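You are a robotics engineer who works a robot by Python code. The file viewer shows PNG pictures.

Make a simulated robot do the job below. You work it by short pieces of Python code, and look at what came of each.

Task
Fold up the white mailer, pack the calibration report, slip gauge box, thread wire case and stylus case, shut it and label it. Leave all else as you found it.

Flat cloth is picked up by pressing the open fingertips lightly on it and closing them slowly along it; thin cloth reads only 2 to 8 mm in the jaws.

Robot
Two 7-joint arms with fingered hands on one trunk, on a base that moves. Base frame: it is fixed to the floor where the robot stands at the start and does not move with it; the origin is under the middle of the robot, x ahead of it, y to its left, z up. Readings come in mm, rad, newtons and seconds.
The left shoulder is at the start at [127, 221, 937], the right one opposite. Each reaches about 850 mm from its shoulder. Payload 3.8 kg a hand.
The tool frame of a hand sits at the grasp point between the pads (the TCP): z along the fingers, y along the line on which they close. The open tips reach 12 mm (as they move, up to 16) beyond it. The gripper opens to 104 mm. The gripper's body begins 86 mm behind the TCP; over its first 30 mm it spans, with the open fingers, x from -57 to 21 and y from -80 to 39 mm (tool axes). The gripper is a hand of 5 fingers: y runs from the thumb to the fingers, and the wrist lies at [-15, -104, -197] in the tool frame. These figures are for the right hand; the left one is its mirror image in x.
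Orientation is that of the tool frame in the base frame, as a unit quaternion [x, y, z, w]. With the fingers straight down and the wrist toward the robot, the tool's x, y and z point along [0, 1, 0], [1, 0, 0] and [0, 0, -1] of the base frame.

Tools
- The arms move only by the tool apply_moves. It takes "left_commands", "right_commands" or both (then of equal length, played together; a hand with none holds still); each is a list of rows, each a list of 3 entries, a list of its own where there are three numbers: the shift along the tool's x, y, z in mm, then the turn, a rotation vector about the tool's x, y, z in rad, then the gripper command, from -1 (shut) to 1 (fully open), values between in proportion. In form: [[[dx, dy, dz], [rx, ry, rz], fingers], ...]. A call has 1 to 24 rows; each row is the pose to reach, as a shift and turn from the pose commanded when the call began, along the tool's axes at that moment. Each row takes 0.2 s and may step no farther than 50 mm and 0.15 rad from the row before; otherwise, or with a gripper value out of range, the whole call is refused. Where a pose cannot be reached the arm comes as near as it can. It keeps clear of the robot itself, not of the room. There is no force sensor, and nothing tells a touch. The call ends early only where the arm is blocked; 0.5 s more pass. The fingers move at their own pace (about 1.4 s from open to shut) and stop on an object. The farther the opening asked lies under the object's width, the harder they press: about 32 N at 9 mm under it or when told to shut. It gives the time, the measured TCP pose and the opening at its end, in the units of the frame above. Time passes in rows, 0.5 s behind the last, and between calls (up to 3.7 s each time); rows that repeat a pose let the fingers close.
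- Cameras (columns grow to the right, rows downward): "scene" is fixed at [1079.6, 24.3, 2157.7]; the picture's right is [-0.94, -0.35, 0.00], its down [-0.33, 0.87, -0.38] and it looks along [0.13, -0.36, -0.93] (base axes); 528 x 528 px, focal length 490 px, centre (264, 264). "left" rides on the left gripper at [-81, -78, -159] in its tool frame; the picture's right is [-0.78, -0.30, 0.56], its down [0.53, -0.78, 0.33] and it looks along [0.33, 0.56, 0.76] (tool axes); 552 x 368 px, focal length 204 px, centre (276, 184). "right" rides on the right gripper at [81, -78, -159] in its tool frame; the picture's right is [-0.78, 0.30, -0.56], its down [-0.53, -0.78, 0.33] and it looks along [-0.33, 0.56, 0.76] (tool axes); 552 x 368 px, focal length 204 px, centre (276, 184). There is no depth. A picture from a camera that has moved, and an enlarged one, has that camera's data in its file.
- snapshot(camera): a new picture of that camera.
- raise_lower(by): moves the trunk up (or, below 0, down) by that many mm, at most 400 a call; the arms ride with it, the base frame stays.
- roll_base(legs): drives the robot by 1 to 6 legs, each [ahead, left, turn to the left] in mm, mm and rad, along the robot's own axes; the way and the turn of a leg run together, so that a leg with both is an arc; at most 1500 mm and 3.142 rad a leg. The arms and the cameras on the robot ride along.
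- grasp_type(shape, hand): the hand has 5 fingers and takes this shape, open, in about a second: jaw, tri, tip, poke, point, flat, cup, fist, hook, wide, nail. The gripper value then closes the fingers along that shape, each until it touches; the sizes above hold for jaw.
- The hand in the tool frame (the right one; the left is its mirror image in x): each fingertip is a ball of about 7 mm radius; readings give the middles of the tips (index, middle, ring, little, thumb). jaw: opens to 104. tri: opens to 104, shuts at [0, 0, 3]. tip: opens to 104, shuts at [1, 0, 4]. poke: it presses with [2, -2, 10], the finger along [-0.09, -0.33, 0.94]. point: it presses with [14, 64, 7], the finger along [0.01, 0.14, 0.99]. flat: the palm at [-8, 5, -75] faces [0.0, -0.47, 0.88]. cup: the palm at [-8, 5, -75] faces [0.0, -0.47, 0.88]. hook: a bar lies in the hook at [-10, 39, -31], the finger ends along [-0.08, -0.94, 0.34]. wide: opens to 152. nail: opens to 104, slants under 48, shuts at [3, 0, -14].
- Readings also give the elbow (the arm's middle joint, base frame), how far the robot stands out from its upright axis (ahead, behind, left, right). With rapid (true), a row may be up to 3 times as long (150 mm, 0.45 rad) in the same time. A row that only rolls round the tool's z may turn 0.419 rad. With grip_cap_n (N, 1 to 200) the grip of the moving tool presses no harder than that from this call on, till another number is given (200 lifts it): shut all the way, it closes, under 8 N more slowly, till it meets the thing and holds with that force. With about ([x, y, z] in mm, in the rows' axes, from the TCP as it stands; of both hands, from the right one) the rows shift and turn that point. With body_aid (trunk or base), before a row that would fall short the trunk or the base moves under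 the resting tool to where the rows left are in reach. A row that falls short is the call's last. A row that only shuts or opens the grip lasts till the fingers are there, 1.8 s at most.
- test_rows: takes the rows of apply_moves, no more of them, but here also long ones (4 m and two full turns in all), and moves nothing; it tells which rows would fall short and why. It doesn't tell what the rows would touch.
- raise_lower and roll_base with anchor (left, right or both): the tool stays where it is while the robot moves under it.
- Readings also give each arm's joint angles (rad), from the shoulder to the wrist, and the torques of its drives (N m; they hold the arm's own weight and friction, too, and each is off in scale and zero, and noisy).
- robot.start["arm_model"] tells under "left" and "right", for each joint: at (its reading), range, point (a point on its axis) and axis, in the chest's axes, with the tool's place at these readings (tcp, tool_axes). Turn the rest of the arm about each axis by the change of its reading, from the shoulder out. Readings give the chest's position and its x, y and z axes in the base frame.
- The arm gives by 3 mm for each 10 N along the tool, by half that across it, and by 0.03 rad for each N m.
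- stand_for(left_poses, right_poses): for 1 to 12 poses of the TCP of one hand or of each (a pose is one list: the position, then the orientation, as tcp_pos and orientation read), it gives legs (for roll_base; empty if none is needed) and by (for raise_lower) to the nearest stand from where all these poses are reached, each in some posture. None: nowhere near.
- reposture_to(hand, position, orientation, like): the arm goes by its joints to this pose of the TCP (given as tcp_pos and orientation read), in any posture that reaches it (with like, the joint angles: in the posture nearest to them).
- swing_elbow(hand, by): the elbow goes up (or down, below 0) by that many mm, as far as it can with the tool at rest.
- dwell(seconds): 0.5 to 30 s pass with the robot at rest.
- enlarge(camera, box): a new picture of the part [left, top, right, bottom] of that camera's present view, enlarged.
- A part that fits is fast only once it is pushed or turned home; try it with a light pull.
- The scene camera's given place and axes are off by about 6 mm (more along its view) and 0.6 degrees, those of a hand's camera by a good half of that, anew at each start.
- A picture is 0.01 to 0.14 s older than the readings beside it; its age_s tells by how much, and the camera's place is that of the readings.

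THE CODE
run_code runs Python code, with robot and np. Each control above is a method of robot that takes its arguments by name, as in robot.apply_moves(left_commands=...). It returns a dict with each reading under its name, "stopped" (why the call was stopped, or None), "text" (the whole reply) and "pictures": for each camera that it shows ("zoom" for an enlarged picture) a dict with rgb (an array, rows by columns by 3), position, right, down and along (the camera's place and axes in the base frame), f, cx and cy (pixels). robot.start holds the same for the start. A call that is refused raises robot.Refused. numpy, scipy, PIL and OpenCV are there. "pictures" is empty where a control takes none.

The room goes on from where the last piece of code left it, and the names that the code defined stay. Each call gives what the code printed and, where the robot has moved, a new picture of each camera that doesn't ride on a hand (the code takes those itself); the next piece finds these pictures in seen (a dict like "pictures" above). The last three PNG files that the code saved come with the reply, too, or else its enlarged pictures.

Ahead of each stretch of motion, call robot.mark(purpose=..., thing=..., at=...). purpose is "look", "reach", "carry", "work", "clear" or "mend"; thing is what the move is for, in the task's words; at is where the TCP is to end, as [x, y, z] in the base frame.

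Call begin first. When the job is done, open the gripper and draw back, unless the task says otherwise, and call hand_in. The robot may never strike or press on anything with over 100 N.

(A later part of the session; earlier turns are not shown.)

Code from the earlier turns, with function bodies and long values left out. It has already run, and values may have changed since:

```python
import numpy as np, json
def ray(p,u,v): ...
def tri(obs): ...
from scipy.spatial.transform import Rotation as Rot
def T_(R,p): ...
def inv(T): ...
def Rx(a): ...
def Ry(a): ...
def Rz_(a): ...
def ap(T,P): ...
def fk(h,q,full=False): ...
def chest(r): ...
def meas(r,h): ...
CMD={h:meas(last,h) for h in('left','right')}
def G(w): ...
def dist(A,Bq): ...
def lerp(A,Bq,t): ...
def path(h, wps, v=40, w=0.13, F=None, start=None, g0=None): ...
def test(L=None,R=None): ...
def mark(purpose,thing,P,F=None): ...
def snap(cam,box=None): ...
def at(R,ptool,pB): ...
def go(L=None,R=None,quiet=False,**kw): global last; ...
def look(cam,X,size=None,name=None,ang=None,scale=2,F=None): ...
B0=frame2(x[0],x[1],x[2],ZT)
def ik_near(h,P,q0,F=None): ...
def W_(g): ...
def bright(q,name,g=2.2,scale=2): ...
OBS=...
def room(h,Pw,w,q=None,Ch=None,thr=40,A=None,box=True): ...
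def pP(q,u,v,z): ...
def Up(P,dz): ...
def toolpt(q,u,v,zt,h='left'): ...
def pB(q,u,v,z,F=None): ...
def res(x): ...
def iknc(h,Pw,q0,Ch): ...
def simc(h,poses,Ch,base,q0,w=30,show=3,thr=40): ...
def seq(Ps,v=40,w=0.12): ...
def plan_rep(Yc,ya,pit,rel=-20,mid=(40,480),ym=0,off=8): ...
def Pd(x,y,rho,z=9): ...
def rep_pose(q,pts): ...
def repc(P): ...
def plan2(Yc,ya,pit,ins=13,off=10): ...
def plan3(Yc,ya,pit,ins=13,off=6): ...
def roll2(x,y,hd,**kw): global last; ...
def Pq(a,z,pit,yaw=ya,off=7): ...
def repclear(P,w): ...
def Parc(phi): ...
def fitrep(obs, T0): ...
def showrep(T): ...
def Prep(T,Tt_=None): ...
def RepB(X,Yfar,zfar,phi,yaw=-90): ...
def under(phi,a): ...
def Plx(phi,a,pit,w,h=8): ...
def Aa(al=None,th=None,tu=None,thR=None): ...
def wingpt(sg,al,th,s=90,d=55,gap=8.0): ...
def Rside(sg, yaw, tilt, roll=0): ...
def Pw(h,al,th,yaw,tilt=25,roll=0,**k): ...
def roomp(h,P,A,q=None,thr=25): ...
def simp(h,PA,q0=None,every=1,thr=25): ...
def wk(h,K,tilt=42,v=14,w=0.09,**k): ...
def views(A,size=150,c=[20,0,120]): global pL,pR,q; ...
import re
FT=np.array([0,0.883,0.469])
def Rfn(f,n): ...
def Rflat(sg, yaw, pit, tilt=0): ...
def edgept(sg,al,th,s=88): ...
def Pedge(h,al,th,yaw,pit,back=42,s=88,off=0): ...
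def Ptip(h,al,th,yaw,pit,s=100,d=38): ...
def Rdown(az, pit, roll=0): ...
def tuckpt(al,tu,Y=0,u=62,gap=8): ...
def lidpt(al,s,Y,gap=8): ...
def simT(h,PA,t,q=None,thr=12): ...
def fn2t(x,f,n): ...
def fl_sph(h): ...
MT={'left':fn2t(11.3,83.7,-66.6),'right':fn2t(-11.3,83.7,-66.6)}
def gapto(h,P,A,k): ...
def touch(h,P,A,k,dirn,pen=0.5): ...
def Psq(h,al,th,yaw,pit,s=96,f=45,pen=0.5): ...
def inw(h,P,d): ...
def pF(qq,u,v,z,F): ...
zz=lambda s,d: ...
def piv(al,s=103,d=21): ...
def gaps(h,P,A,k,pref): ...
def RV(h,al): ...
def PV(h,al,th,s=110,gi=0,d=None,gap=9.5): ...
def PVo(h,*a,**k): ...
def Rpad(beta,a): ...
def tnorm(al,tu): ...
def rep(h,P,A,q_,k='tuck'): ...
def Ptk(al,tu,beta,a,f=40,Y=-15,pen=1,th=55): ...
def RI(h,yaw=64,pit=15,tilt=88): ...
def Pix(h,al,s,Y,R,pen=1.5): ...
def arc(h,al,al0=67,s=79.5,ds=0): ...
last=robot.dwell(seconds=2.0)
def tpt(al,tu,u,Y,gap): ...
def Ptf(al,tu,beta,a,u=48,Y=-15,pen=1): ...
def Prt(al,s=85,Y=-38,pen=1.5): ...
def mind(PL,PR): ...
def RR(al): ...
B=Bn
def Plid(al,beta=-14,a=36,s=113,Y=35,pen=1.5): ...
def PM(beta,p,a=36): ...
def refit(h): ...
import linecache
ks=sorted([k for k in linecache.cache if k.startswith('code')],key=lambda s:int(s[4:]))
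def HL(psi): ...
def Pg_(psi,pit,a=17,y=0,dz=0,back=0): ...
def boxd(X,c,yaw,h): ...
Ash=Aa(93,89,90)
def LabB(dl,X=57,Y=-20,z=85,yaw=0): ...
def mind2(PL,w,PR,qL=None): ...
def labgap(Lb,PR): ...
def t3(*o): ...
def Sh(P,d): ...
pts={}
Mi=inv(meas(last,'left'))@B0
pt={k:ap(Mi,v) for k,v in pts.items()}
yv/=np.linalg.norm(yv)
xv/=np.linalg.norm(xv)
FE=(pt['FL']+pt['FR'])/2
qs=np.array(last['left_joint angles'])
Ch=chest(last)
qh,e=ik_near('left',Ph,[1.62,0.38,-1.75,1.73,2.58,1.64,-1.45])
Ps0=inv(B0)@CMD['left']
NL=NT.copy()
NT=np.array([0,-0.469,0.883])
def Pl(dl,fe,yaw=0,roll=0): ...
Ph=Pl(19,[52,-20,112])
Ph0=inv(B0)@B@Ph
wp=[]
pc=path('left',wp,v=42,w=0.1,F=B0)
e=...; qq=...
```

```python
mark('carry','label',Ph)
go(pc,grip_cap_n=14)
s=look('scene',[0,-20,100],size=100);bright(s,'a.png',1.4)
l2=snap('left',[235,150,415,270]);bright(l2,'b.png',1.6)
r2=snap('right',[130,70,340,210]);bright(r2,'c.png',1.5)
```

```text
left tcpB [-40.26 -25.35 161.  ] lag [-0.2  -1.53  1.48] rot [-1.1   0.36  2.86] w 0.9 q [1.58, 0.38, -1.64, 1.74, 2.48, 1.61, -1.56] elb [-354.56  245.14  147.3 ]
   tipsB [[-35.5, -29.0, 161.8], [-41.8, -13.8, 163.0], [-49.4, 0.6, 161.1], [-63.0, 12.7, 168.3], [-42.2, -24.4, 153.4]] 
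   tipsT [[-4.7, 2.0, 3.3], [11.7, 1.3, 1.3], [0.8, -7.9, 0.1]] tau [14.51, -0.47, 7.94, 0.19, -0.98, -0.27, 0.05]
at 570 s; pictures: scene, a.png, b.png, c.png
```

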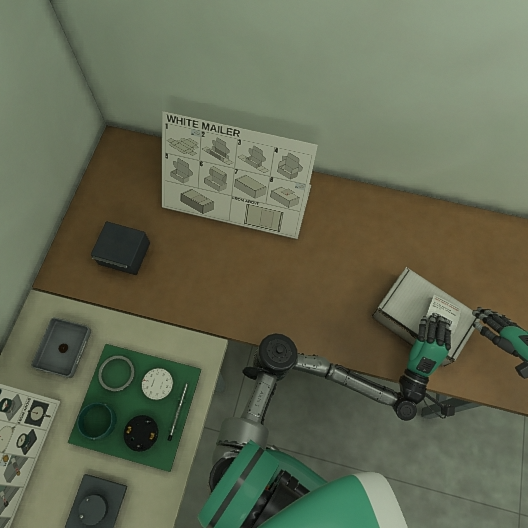

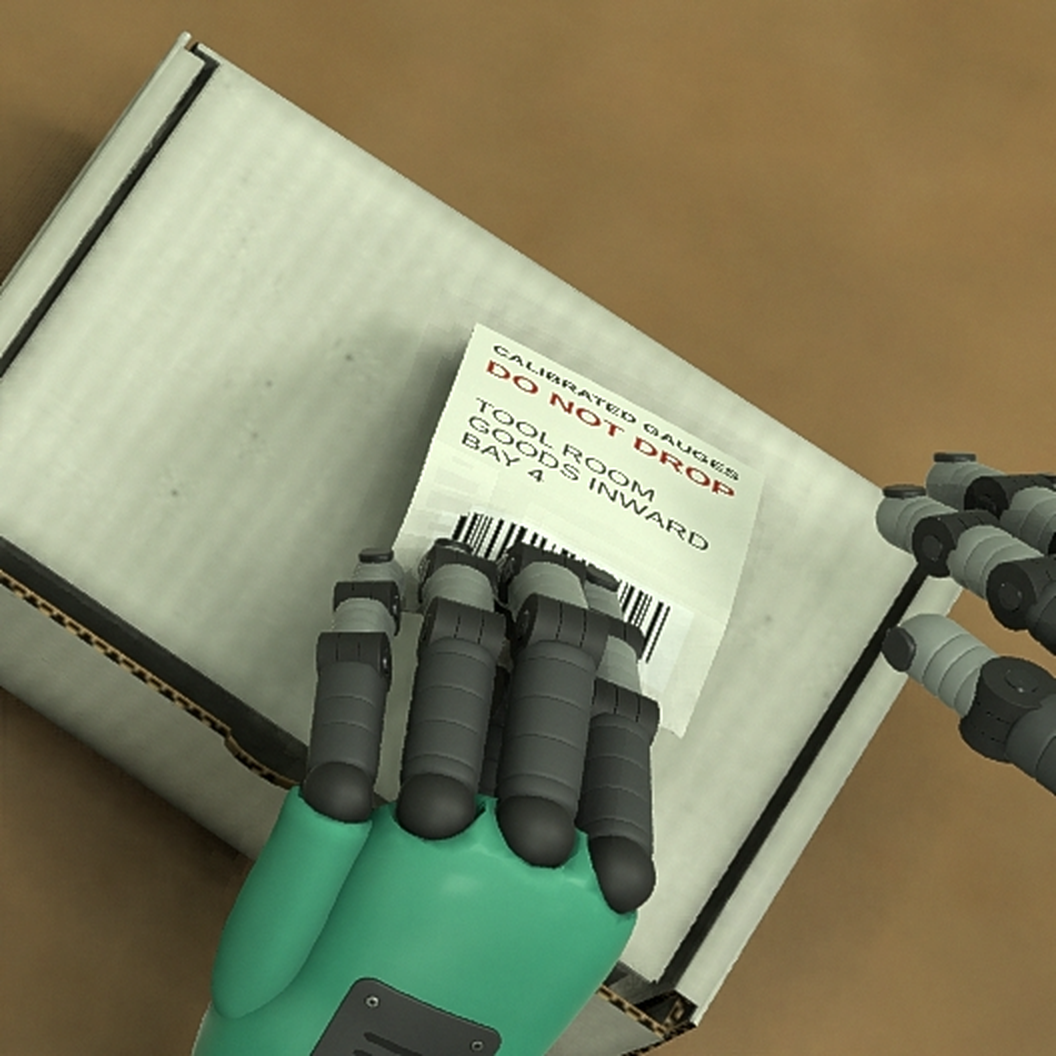

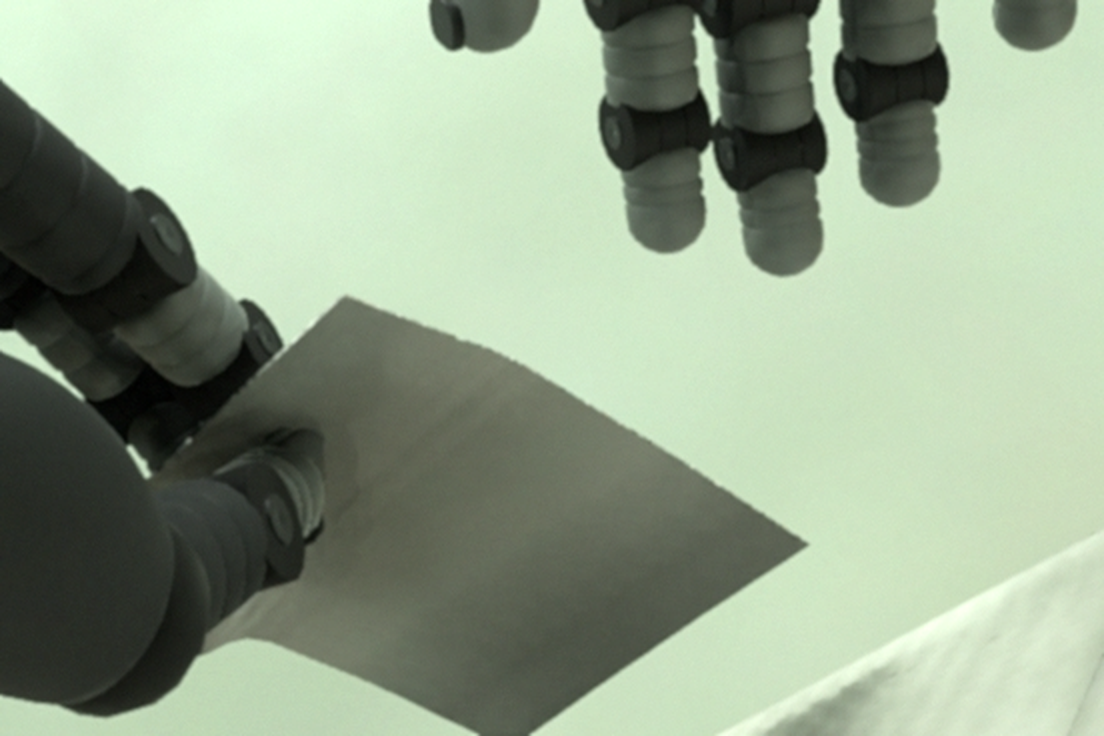

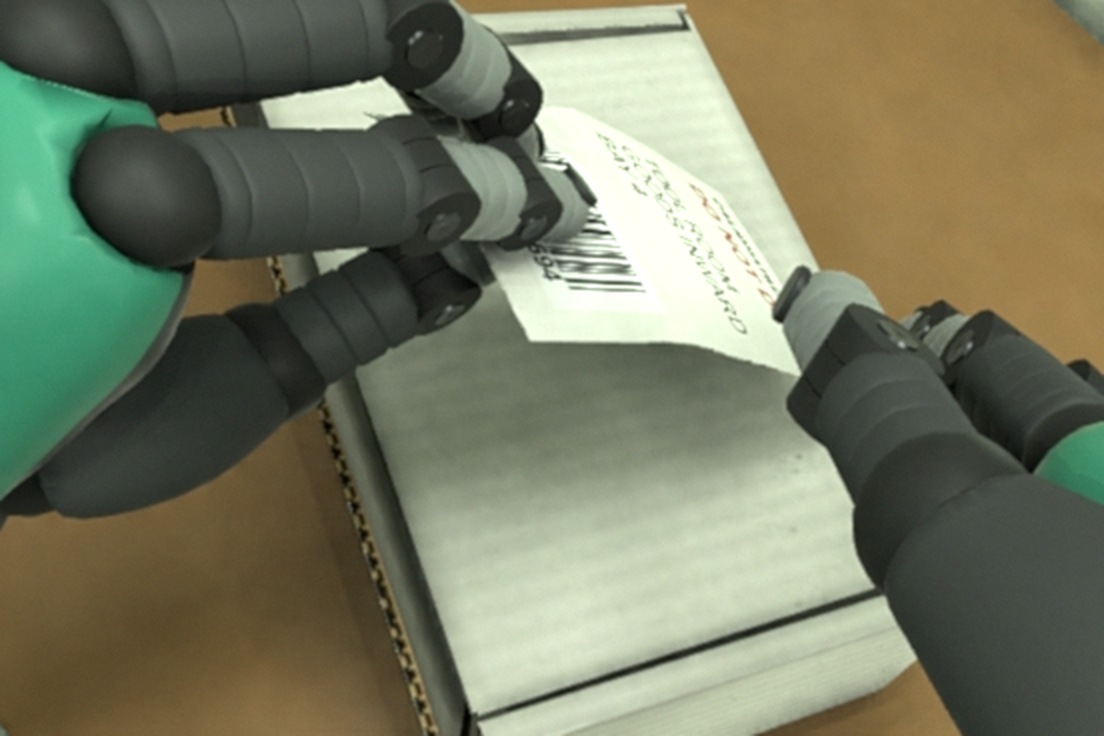

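```python
l3=snap('left',[235,180,415,300]);bright(l3,'b.png',1.8)
s2=look('scene',[45,-20,105],size=50);bright(s2,'a.png',1.4)
def tB(*o): 
    X,r=tri([(p,u/2,v/2) for p,u,v in o]);return ap(inv(B),X).round(1),r
print('FR',tB((s,762,468),(l2,809,544)))
print('NR',tB((s,684,738),(l2,345,296),(r2,529,340)))
print('K',tB((s,724,628),(l2,505,355),(r2,690,344)))
print('FL',tB((s,476,323),(r2,718,193)))
print('lid FR',tB((s,656,981),(r2,481,714)),'lid hinge L',tB((s,218,66),(r2,688,31)),'side L rear',tB((s,186,33),(r2,683,5)))
```

```text
FR (array([ 46.7, -55.2, 107.2]), [0.1, 0.1])
NR (array([-50.9, -63. , 164.7]), [0.8, 0.4, 0.5])
K (array([-15.9, -60.3, 152.3]), [0.3, 1.2, 1.4])
FL (array([ 38.4,  18.8, 102.4]), [0.6, 0.6])
lid FR (array([ -68.3, -102.1,   76.9]), [0.5, 0.5]) lid hinge L (array([ 68.5, 104.7,  82.7]), [0.8, 0.8]) side L rear (array([ 71. , 116. ,  83.4]), [0.8, 0.8])
at 570 s; pictures: b.png, a.png
```

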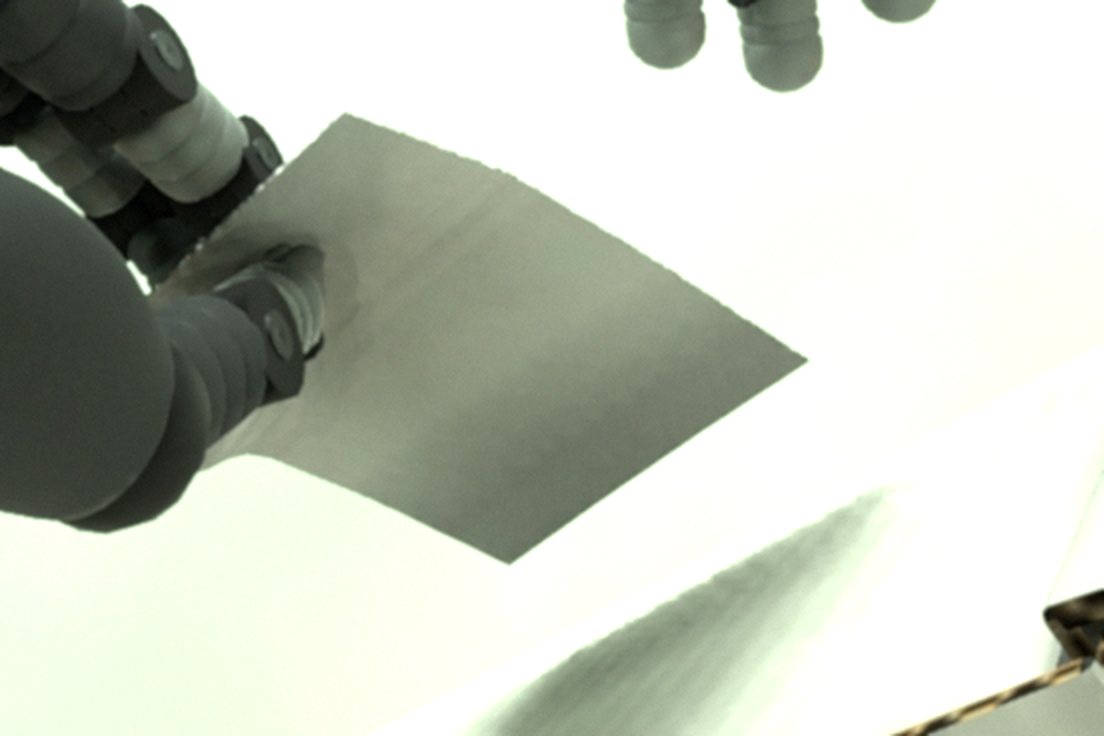

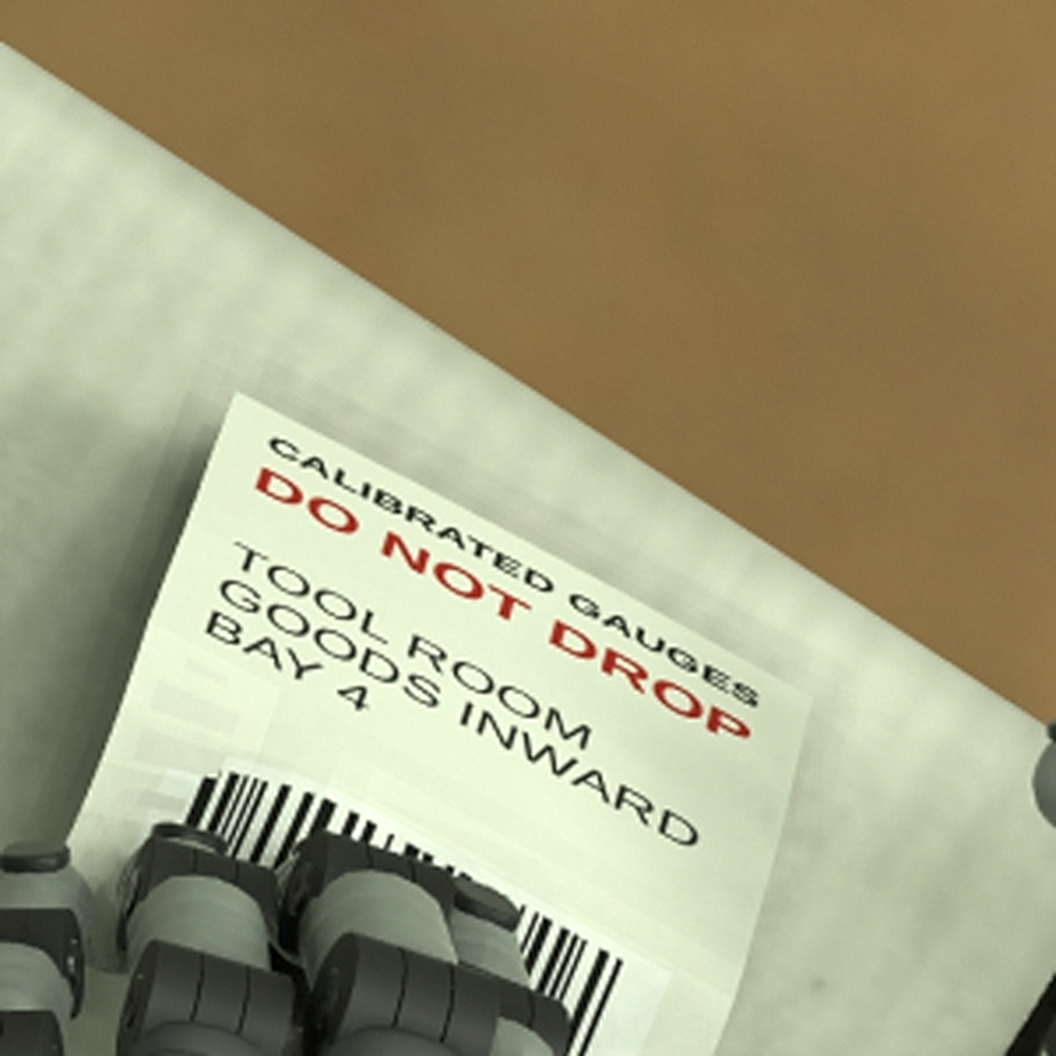

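```python
FL_,r=tB((s2,236,393),(l3,509,564),(r2,718,193));FR_,r_=tB((s2,812,690),(l3,808,360));NR_,_=tB((s,684,738),(l2,345,296),(r2,529,340))
print(FL_,r,FR_,r_,'rear edge',pF(s2,0,42,84,B),pF(s2,1050,722,84,B))
yv=FL_-FR_;print(np.linalg.norm(yv),'yaw',np.degrees(np.arctan2(-yv[0],yv[1])),'roll',np.degrees(np.arcsin(yv[2]/np.linalg.norm(yv))))
Mm=inv(B)@meas(last,'left');Mc=inv(B)@CMD['left']
yv/=np.linalg.norm(yv);Rc=Rot.align_vectors([Rz_(0.4)[:,1]],[yv])[0].as_matrix();print(np.degrees(Rot.from_matrix(Rc).as_rotvec()))
mid=(FL_+FR_)/2;print('NR after',Rc@(NR_-mid),'FR after',Rc@(FR_-mid))
def Pc_(fe,dp=0): return T_(np.eye(3),fe)@T_(Ry(dp)@Rc,[0,0,0])@T_(np.eye(3),-mid)@Mc
P1=Pc_([56,-20,89],-5);print(P1[:3,3]);qq,e=ik_near('left',P1,last['left_joint angles']);print(qq.round(2),e,room('left',B@P1,2,qq,Ch,40,Ash),mind2(P1,2,inv(B)@CMD['right']))
```

```text
[ 38.   18.4 103.5] [0.7, 0.3, 0.8] [ 46.  -55.8 107.4] [0.4, 0.4] rear edge [71.3 64.4 84. ] [ 72.4 -85.2  84. ]
74.7318539847634 yaw 6.153671666519914 roll -2.991429754677054
[ 3.    0.02 -5.75]
NR after [-97.   -37.81  57.14] FR after [  0.26 -37.37  -0.  ]
[-30.68 -19.69 135.6 ]
[ 1.56  0.43 -1.73  1.69  2.33  1.51 -1.41] 9.920705242494332e-07 ['front:th2 20', 'lid:th1 27', 'tuck:th1 29'] (59, 'idx1', 'thD*')
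at 570 s; pictures: none, as the robot has not moved
```

```python
P1=Pc_([56,-20,90],-5)
mark('carry','label',P1)
go(path('left',[(P1,-1,8)],w=0.04),grip_cap_n=14)
s2=look('scene',[35,-20,95],size=60);bright(s2,'a.png',1.4)
l3=snap('left',[235,180,415,300]);bright(l3,'b.png',1.3)
r2=snap('right',[160,100,310,200]);bright(r2,'c.png',1.3)
```

```text
left tcpB [-30.14 -18.7  134.5 ] lag [ 0.54  1.   -2.1 ] rot [-3.15  2.98 -0.75] w 0.1 q [1.56, 0.44, -1.72, 1.7, 2.33, 1.51, -1.41] elb [-364.25  262.71  142.2 ]
   tipsB [[-24.9, -24.3, 135.2], [-30.7, -7.1, 137.0], [-36.6, 8.0, 135.4], [-49.6, 21.1, 142.1], [-29.2, -17.3, 127.0]] 
   tipsT [[-6.3, 2.0, 4.0], [11.7, 1.3, 1.3], [0.3, -7.4, 2.1]] tau [14.79, -0.67, 8.28, -0.19, -0.79, -0.01, 0.05]
at 571 s; pictures: scene, a.png, b.png, c.png
```

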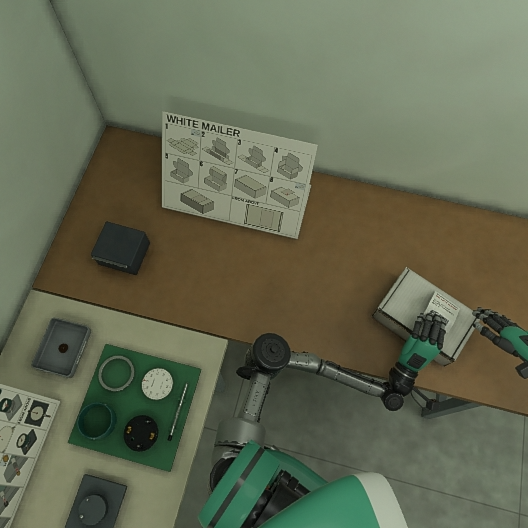

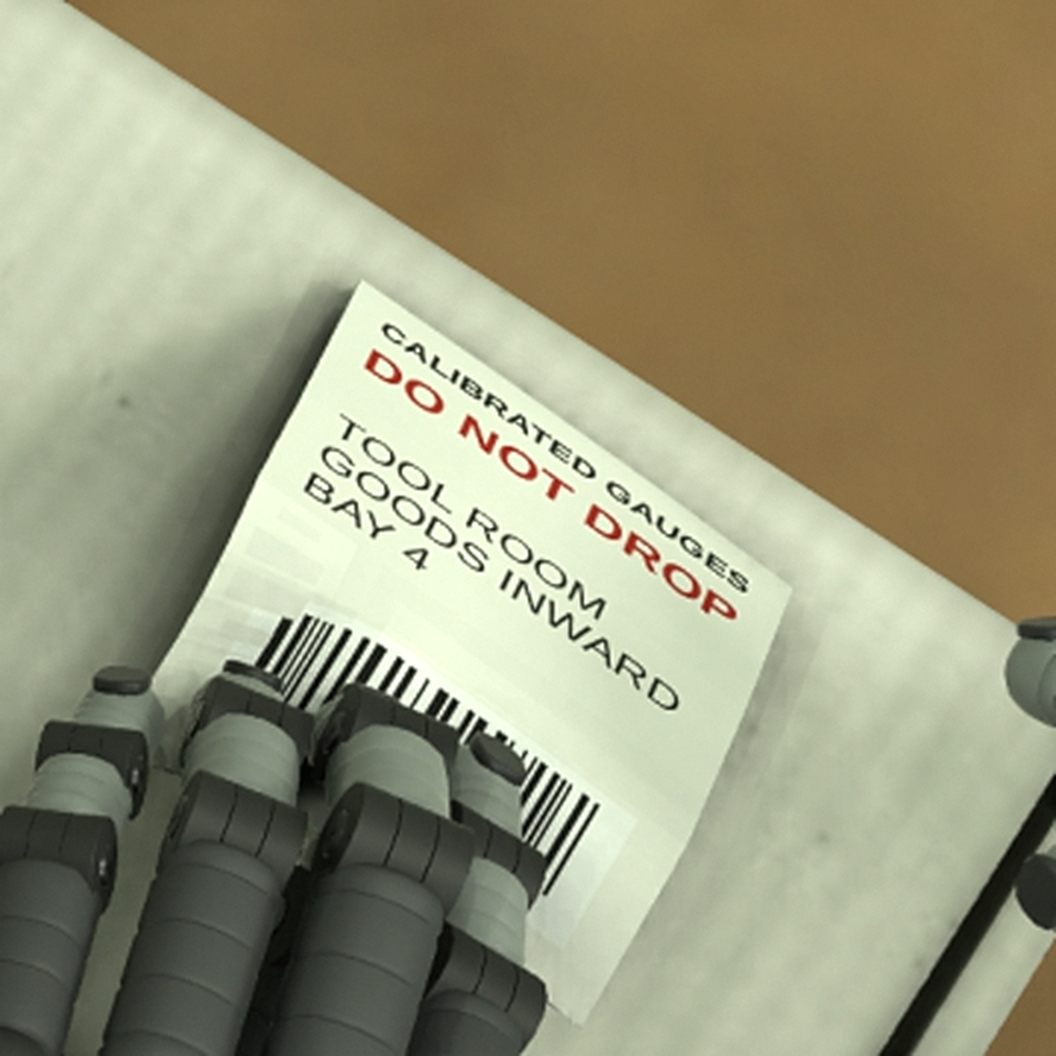

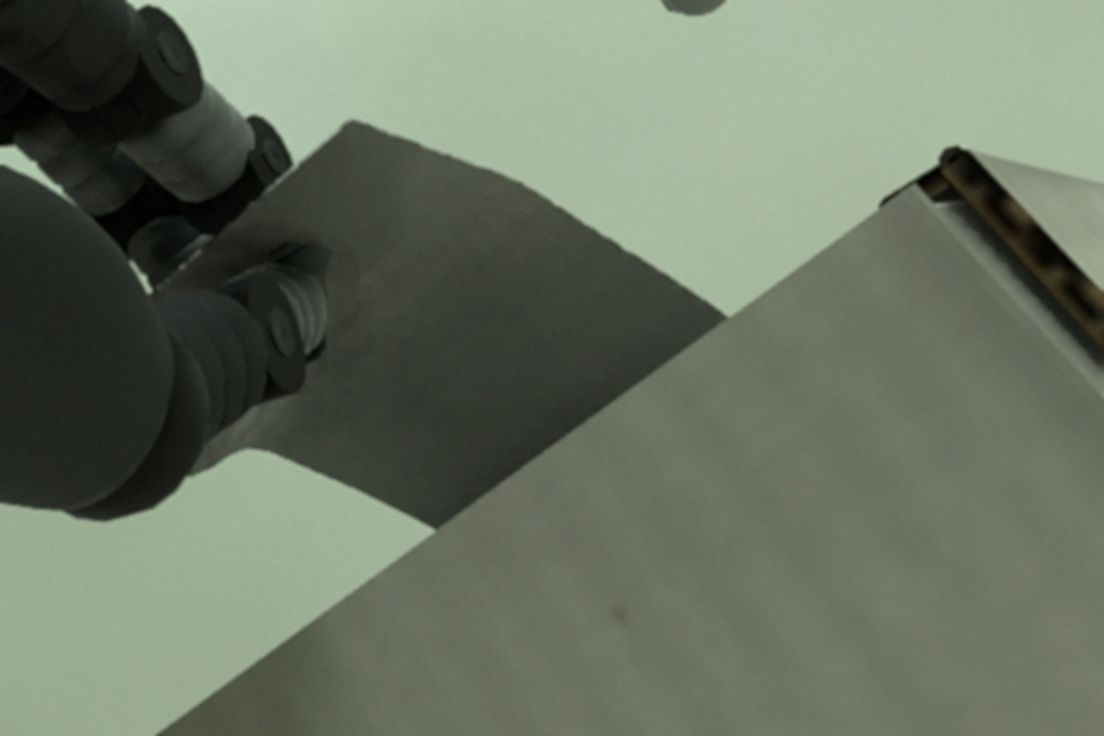

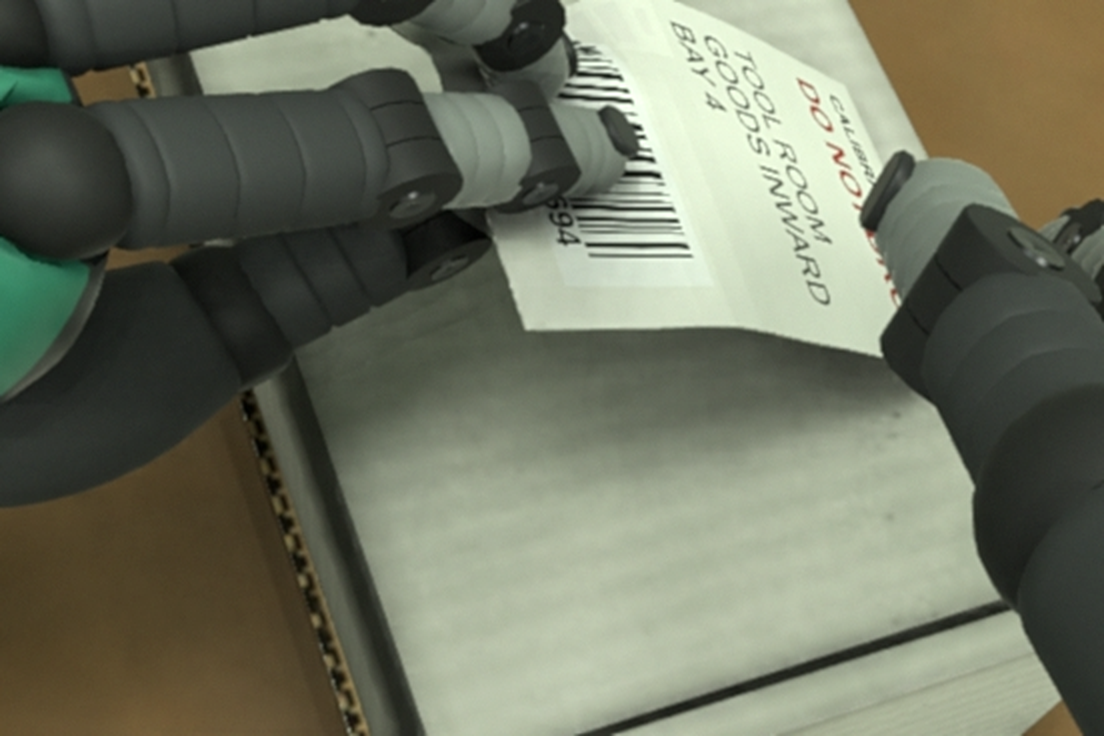

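```python
print('FL',tB((s2,362,280),(r2,845,86)))
for z in(84,88,92): print(z,'FL',pF(s2,362,280,z,B),'FR',pF(s2,793,589,z,B))
print('NR',tB((s2,582,1025),(l3,352,120),(r2,526,330)))
print('K',tB((s2,686,850),(l3,518,182),(r2,735,327)))
# FR from the right edge as the left camera sees it
o,d=ray(s2,793/2,589/2);o2,d1=ray(l3,725/2,316/2);_,d2=ray(l3,600/2,232/2);n=np.cross(d1,d2);print('FR',ap(inv(B),o+d*((o2-o)@n)/(d@n)))
o,d=ray(s2,362/2,280/2);o2,d1=ray(l3,437/2,528/2);_,d2=ray(l3,320/2,472/2);n=np.cross(d1,d2);print('FL',ap(inv(B),o+d*((o2-o)@n)/(d@n)))
```

```text
FL (array([58.1, 19.4, 86.9]), [0.2, 0.2])
84 FL [59.7 19.1 84. ] FR [ 56.3 -56.5  84. ]
88 FL [57.7 19.4 88. ] FR [ 54.3 -55.9  88. ]
92 FL [55.7 19.8 92. ] FR [ 52.3 -55.3  92. ]
NR (array([-44.5, -56. , 135.1]), [0.5, 0.4, 0.3])
K (array([ -8.4, -56.6, 125.2]), [0.4, 0.7, 0.3])
FR [ 61.2  -57.97  74.26]
FL [57.56 19.46 88.3 ]
at 571 s; pictures: none, as the robot has not moved
```

```python
Mc=inv(B)@CMD['left'];Mm=inv(B)@meas(last,'left');lag=Mm[:3,3]-Mc[:3,3]
def PLp(x,y,z,dp,yaw=1.3): return T_(Rz_(yaw)@Ry(dp)@Mc[:3,:3],np.array([x,y,z])-0.5*lag)
Pa=PLp(-29.3,-21.5,131,0);Pb_=PLp(-32,-21.7,124.5,3);Pe=PLp(-33.8,-21.8,119,7)
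for P in(Pa,Pb_,Pe): print(room('left',B@P,2,None,None,30,Ash))
for Y in(-20,-30,-40):
  for R_ in(Rdown(56,32,-20),Rdown(62,34,-22)):
    PR=at(R_,MT['right'],[49,Y,85]);qr,er=ik_near('right',PR,last['right_joint angles'])
    print(Y,mind2(Pe,2,PR),mind2(Up(Pe,8),20,PR),qr.round(2).tolist(),round(er,4),ap(PR,last['right_fingertips']).round(0).tolist())
```

```text
['front:th2 16', 'lid:th1 23', 'tuck:th1 25']
['front:th1 14', 'lid:th1 20', 'tuck:th1 22']
['front:th1 13', 'lid:th1 18', 'tuck:th1 21']
-20 (-1, 'idx0', 'thD') (-6, 'idx0', 'thD') [2.08, 0.36, -1.92, 0.96, 2.34, -1.04, -0.25] 0.0 [[28.0, -11.0, 97.0], [50.0, -19.0, 85.0], [59.0, -39.0, 83.0], [64.0, -72.0, 92.0], [-13.0, -24.0, 132.0]]
-20 (3, 'idx0', 'thD*') (-2, 'idx0', 'thD') [2.04, 0.26, -1.88, 0.73, 2.39, -1.22, -0.4] 0.0 [[28.0, -13.0, 98.0], [50.0, -19.0, 85.0], [60.0, -38.0, 83.0], [68.0, -70.0, 92.0], [-10.0, -29.0, 134.0]]
-30 (1, 'idx0', 'thD*') (0, 'idx0', 'thD') [2.08, 0.39, -1.92, 0.97, 2.34, -1.05, -0.26] 0.0 [[28.0, -21.0, 97.0], [50.0, -29.0, 85.0], [59.0, -49.0, 83.0], [64.0, -82.0, 92.0], [-13.0, -34.0, 132.0]]
-30 (5, 'idx0', 'thD*') (4, 'idx0', 'thD') [2.04, 0.29, -1.89, 0.74, 2.39, -1.22, -0.41] 0.0001 [[28.0, -23.0, 98.0], [50.0, -29.0, 85.0], [60.0, -48.0, 83.0], [68.0, -80.0, 92.0], [-10.0, -39.0, 134.0]]
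-40 (6, 'idx0', 'thD*') (7, 'idx0', 'thD*') [2.09, 0.41, -1.92, 0.98, 2.34, -1.05, -0.27] 0.0 [[28.0, -31.0, 97.0], [50.0, -39.0, 85.0], [59.0, -59.0, 83.0], [64.0, -92.0, 92.0], [-13.0, -44.0, 132.0]]
-40 (11, 'idx0', 'thD*') (10, 'idx0', 'thD*') [2.04, 0.31, -1.89, 0.76, 2.39, -1.22, -0.42] 0.0 [[28.0, -33.0, 98.0], [50.0, -39.0, 85.0], [60.0, -58.0, 83.0], [68.0, -90.0, 92.0], [-10.0, -49.0, 134.0]]
at 571 s; pictures: none, as the robot has not moved
```

```python
TR_=np.array(last['right_fingertips']);res=[]
def labz(X): return np.where(X>40,83.3,83.3+(40-X)*0.47)
b,Nb=fl_sph('right')
for az in(20,30,40,50,60,70):
  for pit in(25,35,45,55):
    for roll in(-10,-20,-30,-45,-60):
        R_=Rdown(az,pit,roll);i=(TR_@R_.T)[:,2].argmin();PR=at(R_,TR_[i],[49,-28,86])
        X=ap(PR,b[:,:3]);m=(X[:,1]>-66)&(X[:,0]<36)&(X[:,0]>-50);gl=((X[:,2]-labz(X[:,0]))*0.9-b[:,3])[m].min() if m.any() else 99
        c=min(mind2(Pe,2,PR)[0],mind2(Up(Pe,8),20,PR)[0])
        if c>12 and gl>-2:
            qr,er=ik_near('right',PR,last['right_joint angles'])
            if er<1e-3 and qr[3]>0.45: res.append((c,round(gl),az,pit,roll,int(i),qr.round(2).tolist(),round(dist(PR,inv(B)@CMD['right'])[1],2)))
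for r in sorted(res,reverse=True)[:25]: print(r)
```

```text
(31, 12, 50, 35, -60, 3, [2.03, 0.23, -1.88, 0.78, 2.58, -1.06, 0.35], np.float64(0.76))
(30, 0, 20, 55, -45, 2, [2.15, -0.04, -2.09, 0.54, 2.44, -1.28, 0.85], np.float64(1.06))
(29, 13, 60, 25, -60, 3, [1.94, 0.3, -1.77, 0.76, 2.66, -1.11, 0.03], np.float64(0.68))
(29, 7, 20, 55, -30, 1, [2.2, 0.02, -2.1, 0.66, 2.37, -1.32, 0.67], np.float64(0.86))
(29, -1, 40, 45, -45, 2, [2.16, 0.2, -2.0, 0.83, 2.45, -1.14, 0.47], np.float64(0.69))
(25, 26, 50, 45, -45, 2, [2.09, 0.13, -1.95, 0.61, 2.48, -1.31, 0.22], np.float64(0.56))
(25, 19, 30, 55, -30, 1, [2.15, -0.0, -2.07, 0.54, 2.38, -1.41, 0.43], np.float64(0.71))
(25, 6, 50, 25, -60, 3, [1.99, 0.39, -1.83, 1.02, 2.6, -0.84, 0.24], np.float64(0.76))
(24, 9, 40, 35, -60, 3, [2.1, 0.28, -1.96, 0.96, 2.52, -0.85, 0.59], np.float64(0.88))
(23, 17, 20, 55, -20, 1, [2.19, -0.02, -2.11, 0.6, 2.33, -1.38, 0.52], np.float64(0.74))
(19, 4, 40, 25, -60, 3, [2.08, 0.41, -1.94, 1.18, 2.52, -0.61, 0.5], np.float64(0.87))
(18, 7, 30, 35, -60, 3, [2.18, 0.26, -2.07, 1.08, 2.46, -0.68, 0.85], np.float64(1.02))
(18, 1, 30, 45, -30, 2, [2.23, 0.17, -2.08, 0.94, 2.33, -1.07, 0.55], np.float64(0.62))
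(17, 12, 30, 55, -20, 1, [2.15, -0.04, -2.08, 0.49, 2.33, -1.45, 0.28], np.float64(0.6))
(16, 17, 50, 35, -45, 2, [2.1, 0.35, -1.93, 0.96, 2.47, -1.04, 0.2], np.float64(0.5))
(15, 10, 20, 55, -10, 1, [2.18, -0.06, -2.12, 0.55, 2.28, -1.42, 0.36], np.float64(0.65))
(15, -1, 20, 45, -30, 2, [2.28, 0.13, -2.14, 0.99, 2.3, -1.01, 0.79], np.float64(0.78))
(14, 15, 60, 35, -45, 2, [2.02, 0.25, -1.87, 0.69, 2.52, -1.26, -0.06], np.float64(0.41))
(13, 8, 40, 45, -30, 2, [2.18, 0.17, -2.02, 0.85, 2.36, -1.17, 0.3], np.float64(0.47))
at 571 s; pictures: none, as the robot has not moved
```

```python
RT=Rdown(48,44,-44);i=(TR_@RT.T)[:,2].argmin();print(i)
def PRt(x,y,z): return at(RT,TR_[i],[x,y,z])
pr=path('right',[(PRt(51,-34,112),1,14),(PRt(49,-28,96),1,9),(PRt(49,-28,85),1,4)],w=0.11)
pl=[(B@lerp(inv(B)@CMD['left'],Pa,0.55),-1),(B@Pa,-1),(B@lerp(Pa,Pb_,.5),-1),(B@Pb_,-1),(B@lerp(Pb_,Pe,.5),-1),(B@Pe,-1)]
print(len(pr),[mind2(inv(B)@pl[min(k,5)][0],2,inv(B)@P)[0] for k,(P,g) in enumerate(pr)])
mark('work','label',Pe)
go(pl,pr,grip_cap_n=14)
s2=look('scene',[15,-20,95],size=75);bright(s2,'a.png',1.4)
l3=snap('left',[235,150,415,270]);bright(l3,'b.png',1.5)
r2=snap('right');bright(r2,'c.png',1.3)
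```

```text
2
13 [52, 48, 47, 48, 50, 53, 54, 54, 49, 44, 41, 38, 36]
left tcpB [-33.87 -22.62 120.2 ] lag [ 0.2  -0.33  0.15] rot [1.15 2.84 0.19] w 0.1 q [1.55, 0.44, -1.7, 1.74, 2.45, 1.51, -1.5] elb [-362.44  261.16  139.7 ]
   tipsB [[-27.8, -28.0, 121.5], [-33.8, -11.9, 123.4], [-40.8, 3.9, 122.0], [-53.2, 16.7, 130.3], [-33.9, -21.2, 112.6]] 
   tipsT [[-6.1, 3.4, 4.3], [10.9, 2.1, 1.6], [0.3, -7.4, 2.1]] tau [15.09, -1.01, 8.59, 0.5, -1.05, 0.06, -0.01]
right tcpB [-50.54 -35.7  119.9 ] lag [0.01 0.09 1.16] rot [ -0.16 -17.33   0.43] w 0.2 q [2.07, 0.21, -1.83, 0.75, 2.33, -1.25, 0.3] elb [-323.21 -306.42  279.3 ]
   tipsB [[39.1, 7.5, 111.0], [50.2, -6.4, 92.3], [50.1, -27.7, 89.6], [44.3, -60.7, 95.3], [10.9, 6.8, 158.2]] 
   tipsT [[12.1, 96.1, -24.5], [-11.3, 106.0, -20.0], [41.1, 55.6, -47.6]] tau [14.98, 0.37, 4.37, -1.34, 0.06, 0.34, 0.04]
at 574 s; pictures: scene, a.png, b.png, c.png
```

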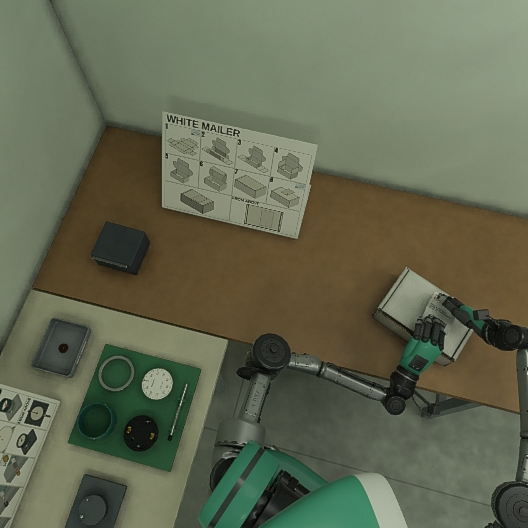

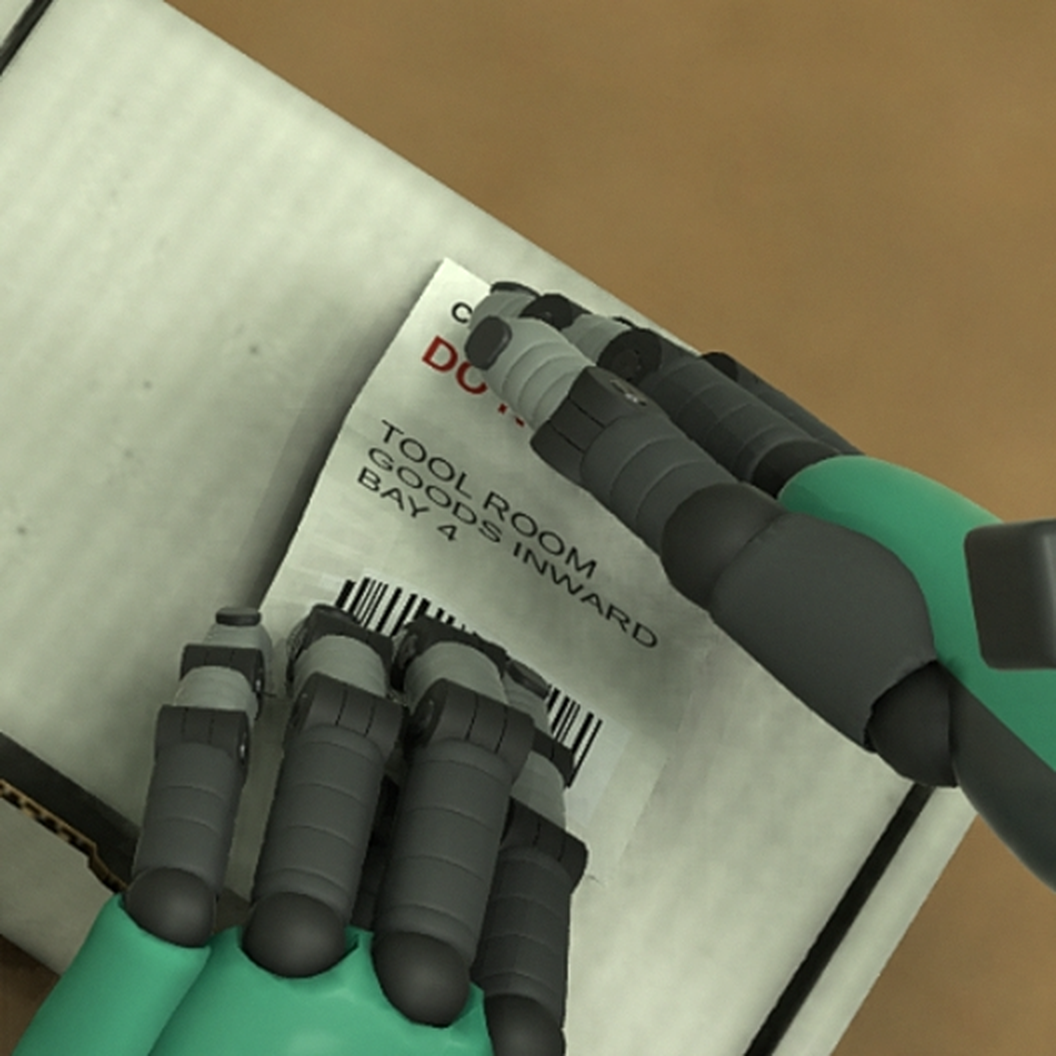

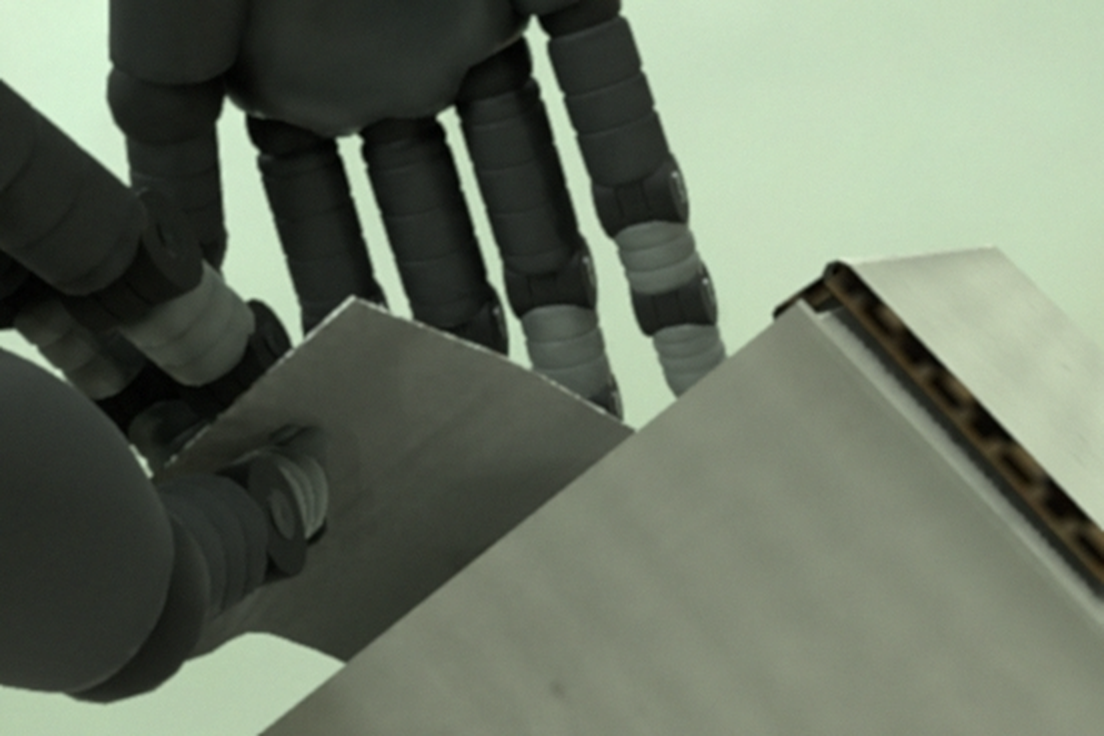

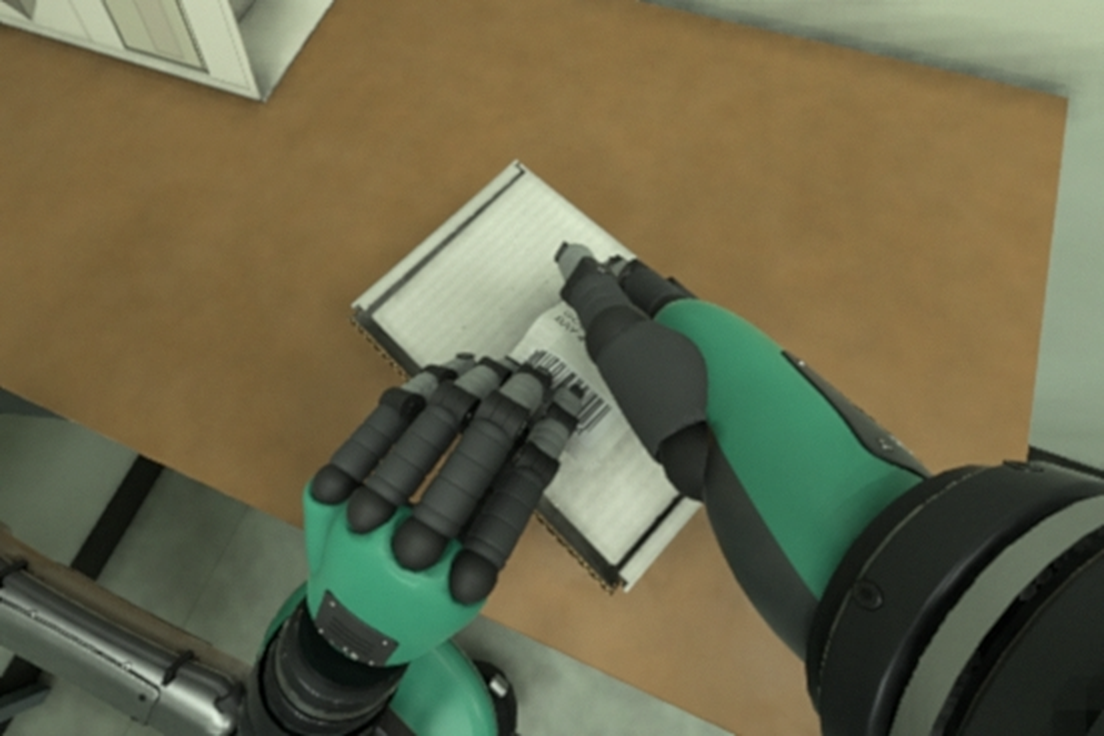

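```python
print('FL',pF(s2,445,258,83,B),'left edge',pF(s2,357,398,82,B),'rear edge',pF(s2,165,0,84,B),'NR',tB((s2,603,882),(l3,352,296)))
def zl(X): return 89.6-(50-X)*0.0435
def PRs(X,pen,Y=-29): return PRt(X,Y,zl(X)-pen)
Pn=inv(B)@CMD['left']
xs=[49,48,42,34,25,16,7,-2]
pr=[(B@PRs(x,6.5),1) for x in xs]
dl=[(0,0,2,10),(-1,0,4,18),(-6,0,4,18),(-14,0,3.5,18),(-24,0,3,18),(-36,0,4,18),(-50,4,7,18),(-64,14,12,18)]
pl=[(B@Sh(Pn,d[:3]),G(d[3])) for d in dl]
for (a,g),(b_,_) in zip(pl,pr): print(mind2(inv(B)@a,W_(g),inv(B)@b_),room('left',a,W_(g),None,None,20,Ash))
test(pl,pr)
```

```text
FL [59.3 18.3 83. ] left edge [25.3 17.5 82. ] rear edge [71.8 87.4 84. ] NR (array([-46. , -58.9, 123.2]), [0.2, 0.2])
(30, 'mid0', 'thD') ['front:th1 12', 'lid:th0 17', 'tuck:th1 20']
(25, 'mid0', 'thM') ['front:th1 12', 'lid:th0 16', 'tuck:th1 20']
(24, 'mid0', 'thM') ['front:th1 12', 'lid:th0 16']
(24, 'mid0', 'thM') ['front:th1 13', 'lid:th0 16', 'tuck:th0 19']
(25, 'mid0', 'thM') ['front:th0 12', 'lid:th0 16', 'tuck:th0 19']
(27, 'mid0', 'thM') ['front:th0 13', 'lid:th0 17', 'tuck:th0 20']
(29, 'mid0', 'thM') ['front:th0 18']
(29, 'idx0', 'thM') []
8 rows: every row is in reach
left fingertips at the last pose, as now bent (base frame): [[804.0, -380.0, 983.0], [821.0, -380.0, 986.0], [838.0, -378.0, 984.0], [854.0, -370.0, 992.0], [812.0, -377.0, 974.0]]
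right fingertips at the last pose, as now bent (base frame): [[800.0, -463.0, 953.0], [784.0, -470.0, 934.0], [762.0, -464.0, 931.0], [732.0, -448.0, 937.0], [807.0, -437.0, 1000.0]]
at 574 s; pictures: scene
```

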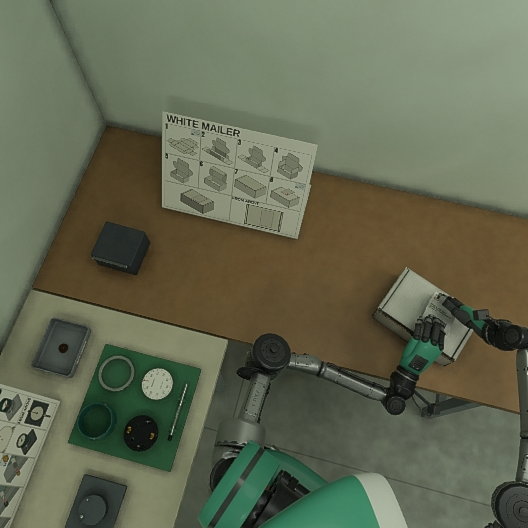

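```python
pr=[(B@PRs(x,p_),1) for x,p_ in((49,8),(49,10),(45,9),(39,8))]
pl=[(B@Sh(Pn,d[:3]),G(d[3])) for d in[(0,0,2,10),(-1,0,4,18),(-4,0,4,18),(-8,0,4,18)]]
mark('work','label',PRs(-50,8))
go(pl,pr)
s2=look('scene',[15,-20,95],size=75);bright(s2,'a.png',1.4)
l3=snap('left',[235,150,415,270]);bright(l3,'b.png',1.5)
```

```text
left tcpB [-41.09 -21.84 124.5 ] lag [0.98 0.45 0.45] rot [ 3.21  5.18 -2.89] w 23.8 q [1.56, 0.45, -1.69, 1.77, 2.45, 1.52, -1.52] elb [-363.09  263.36  139.6 ]
   tipsB [[-31.7, -29.2, 137.9], [-35.8, -11.2, 140.2], [-42.0, 4.2, 144.3], [-54.5, 16.4, 150.6], [-45.3, -19.2, 102.5]] 
   tipsT [[-6.8, 16.1, 4.1], [11.7, 15.5, 3.4], [0.1, -22.5, 2.0]] tau [14.54, -1.01, 8.4, 0.22, -1.09, 0.02, 0.02]
right tcpB [-59.21 -36.71 117.9 ] lag [1.34 0.08 3.04] rot [  5.89 -31.89   4.31] w 0.2 q [2.08, 0.26, -1.83, 0.86, 2.31, -1.2, 0.33] elb [-328.  -323.7  285. ]
   tipsB [[30.4, 6.9, 110.6], [41.8, -6.9, 92.0], [45.4, -29.4, 89.3], [36.1, -61.2, 94.5], [1.5, 5.8, 157.3]] 
   tipsT [[12.1, 96.1, -24.5], [-11.3, 106.0, -20.0], [41.1, 55.6, -47.6]] tau [12.53, 0.1, 3.78, -1.55, -0.08, -0.52, 0.19]
at 576 s; pictures: scene, a.png, b.png
```

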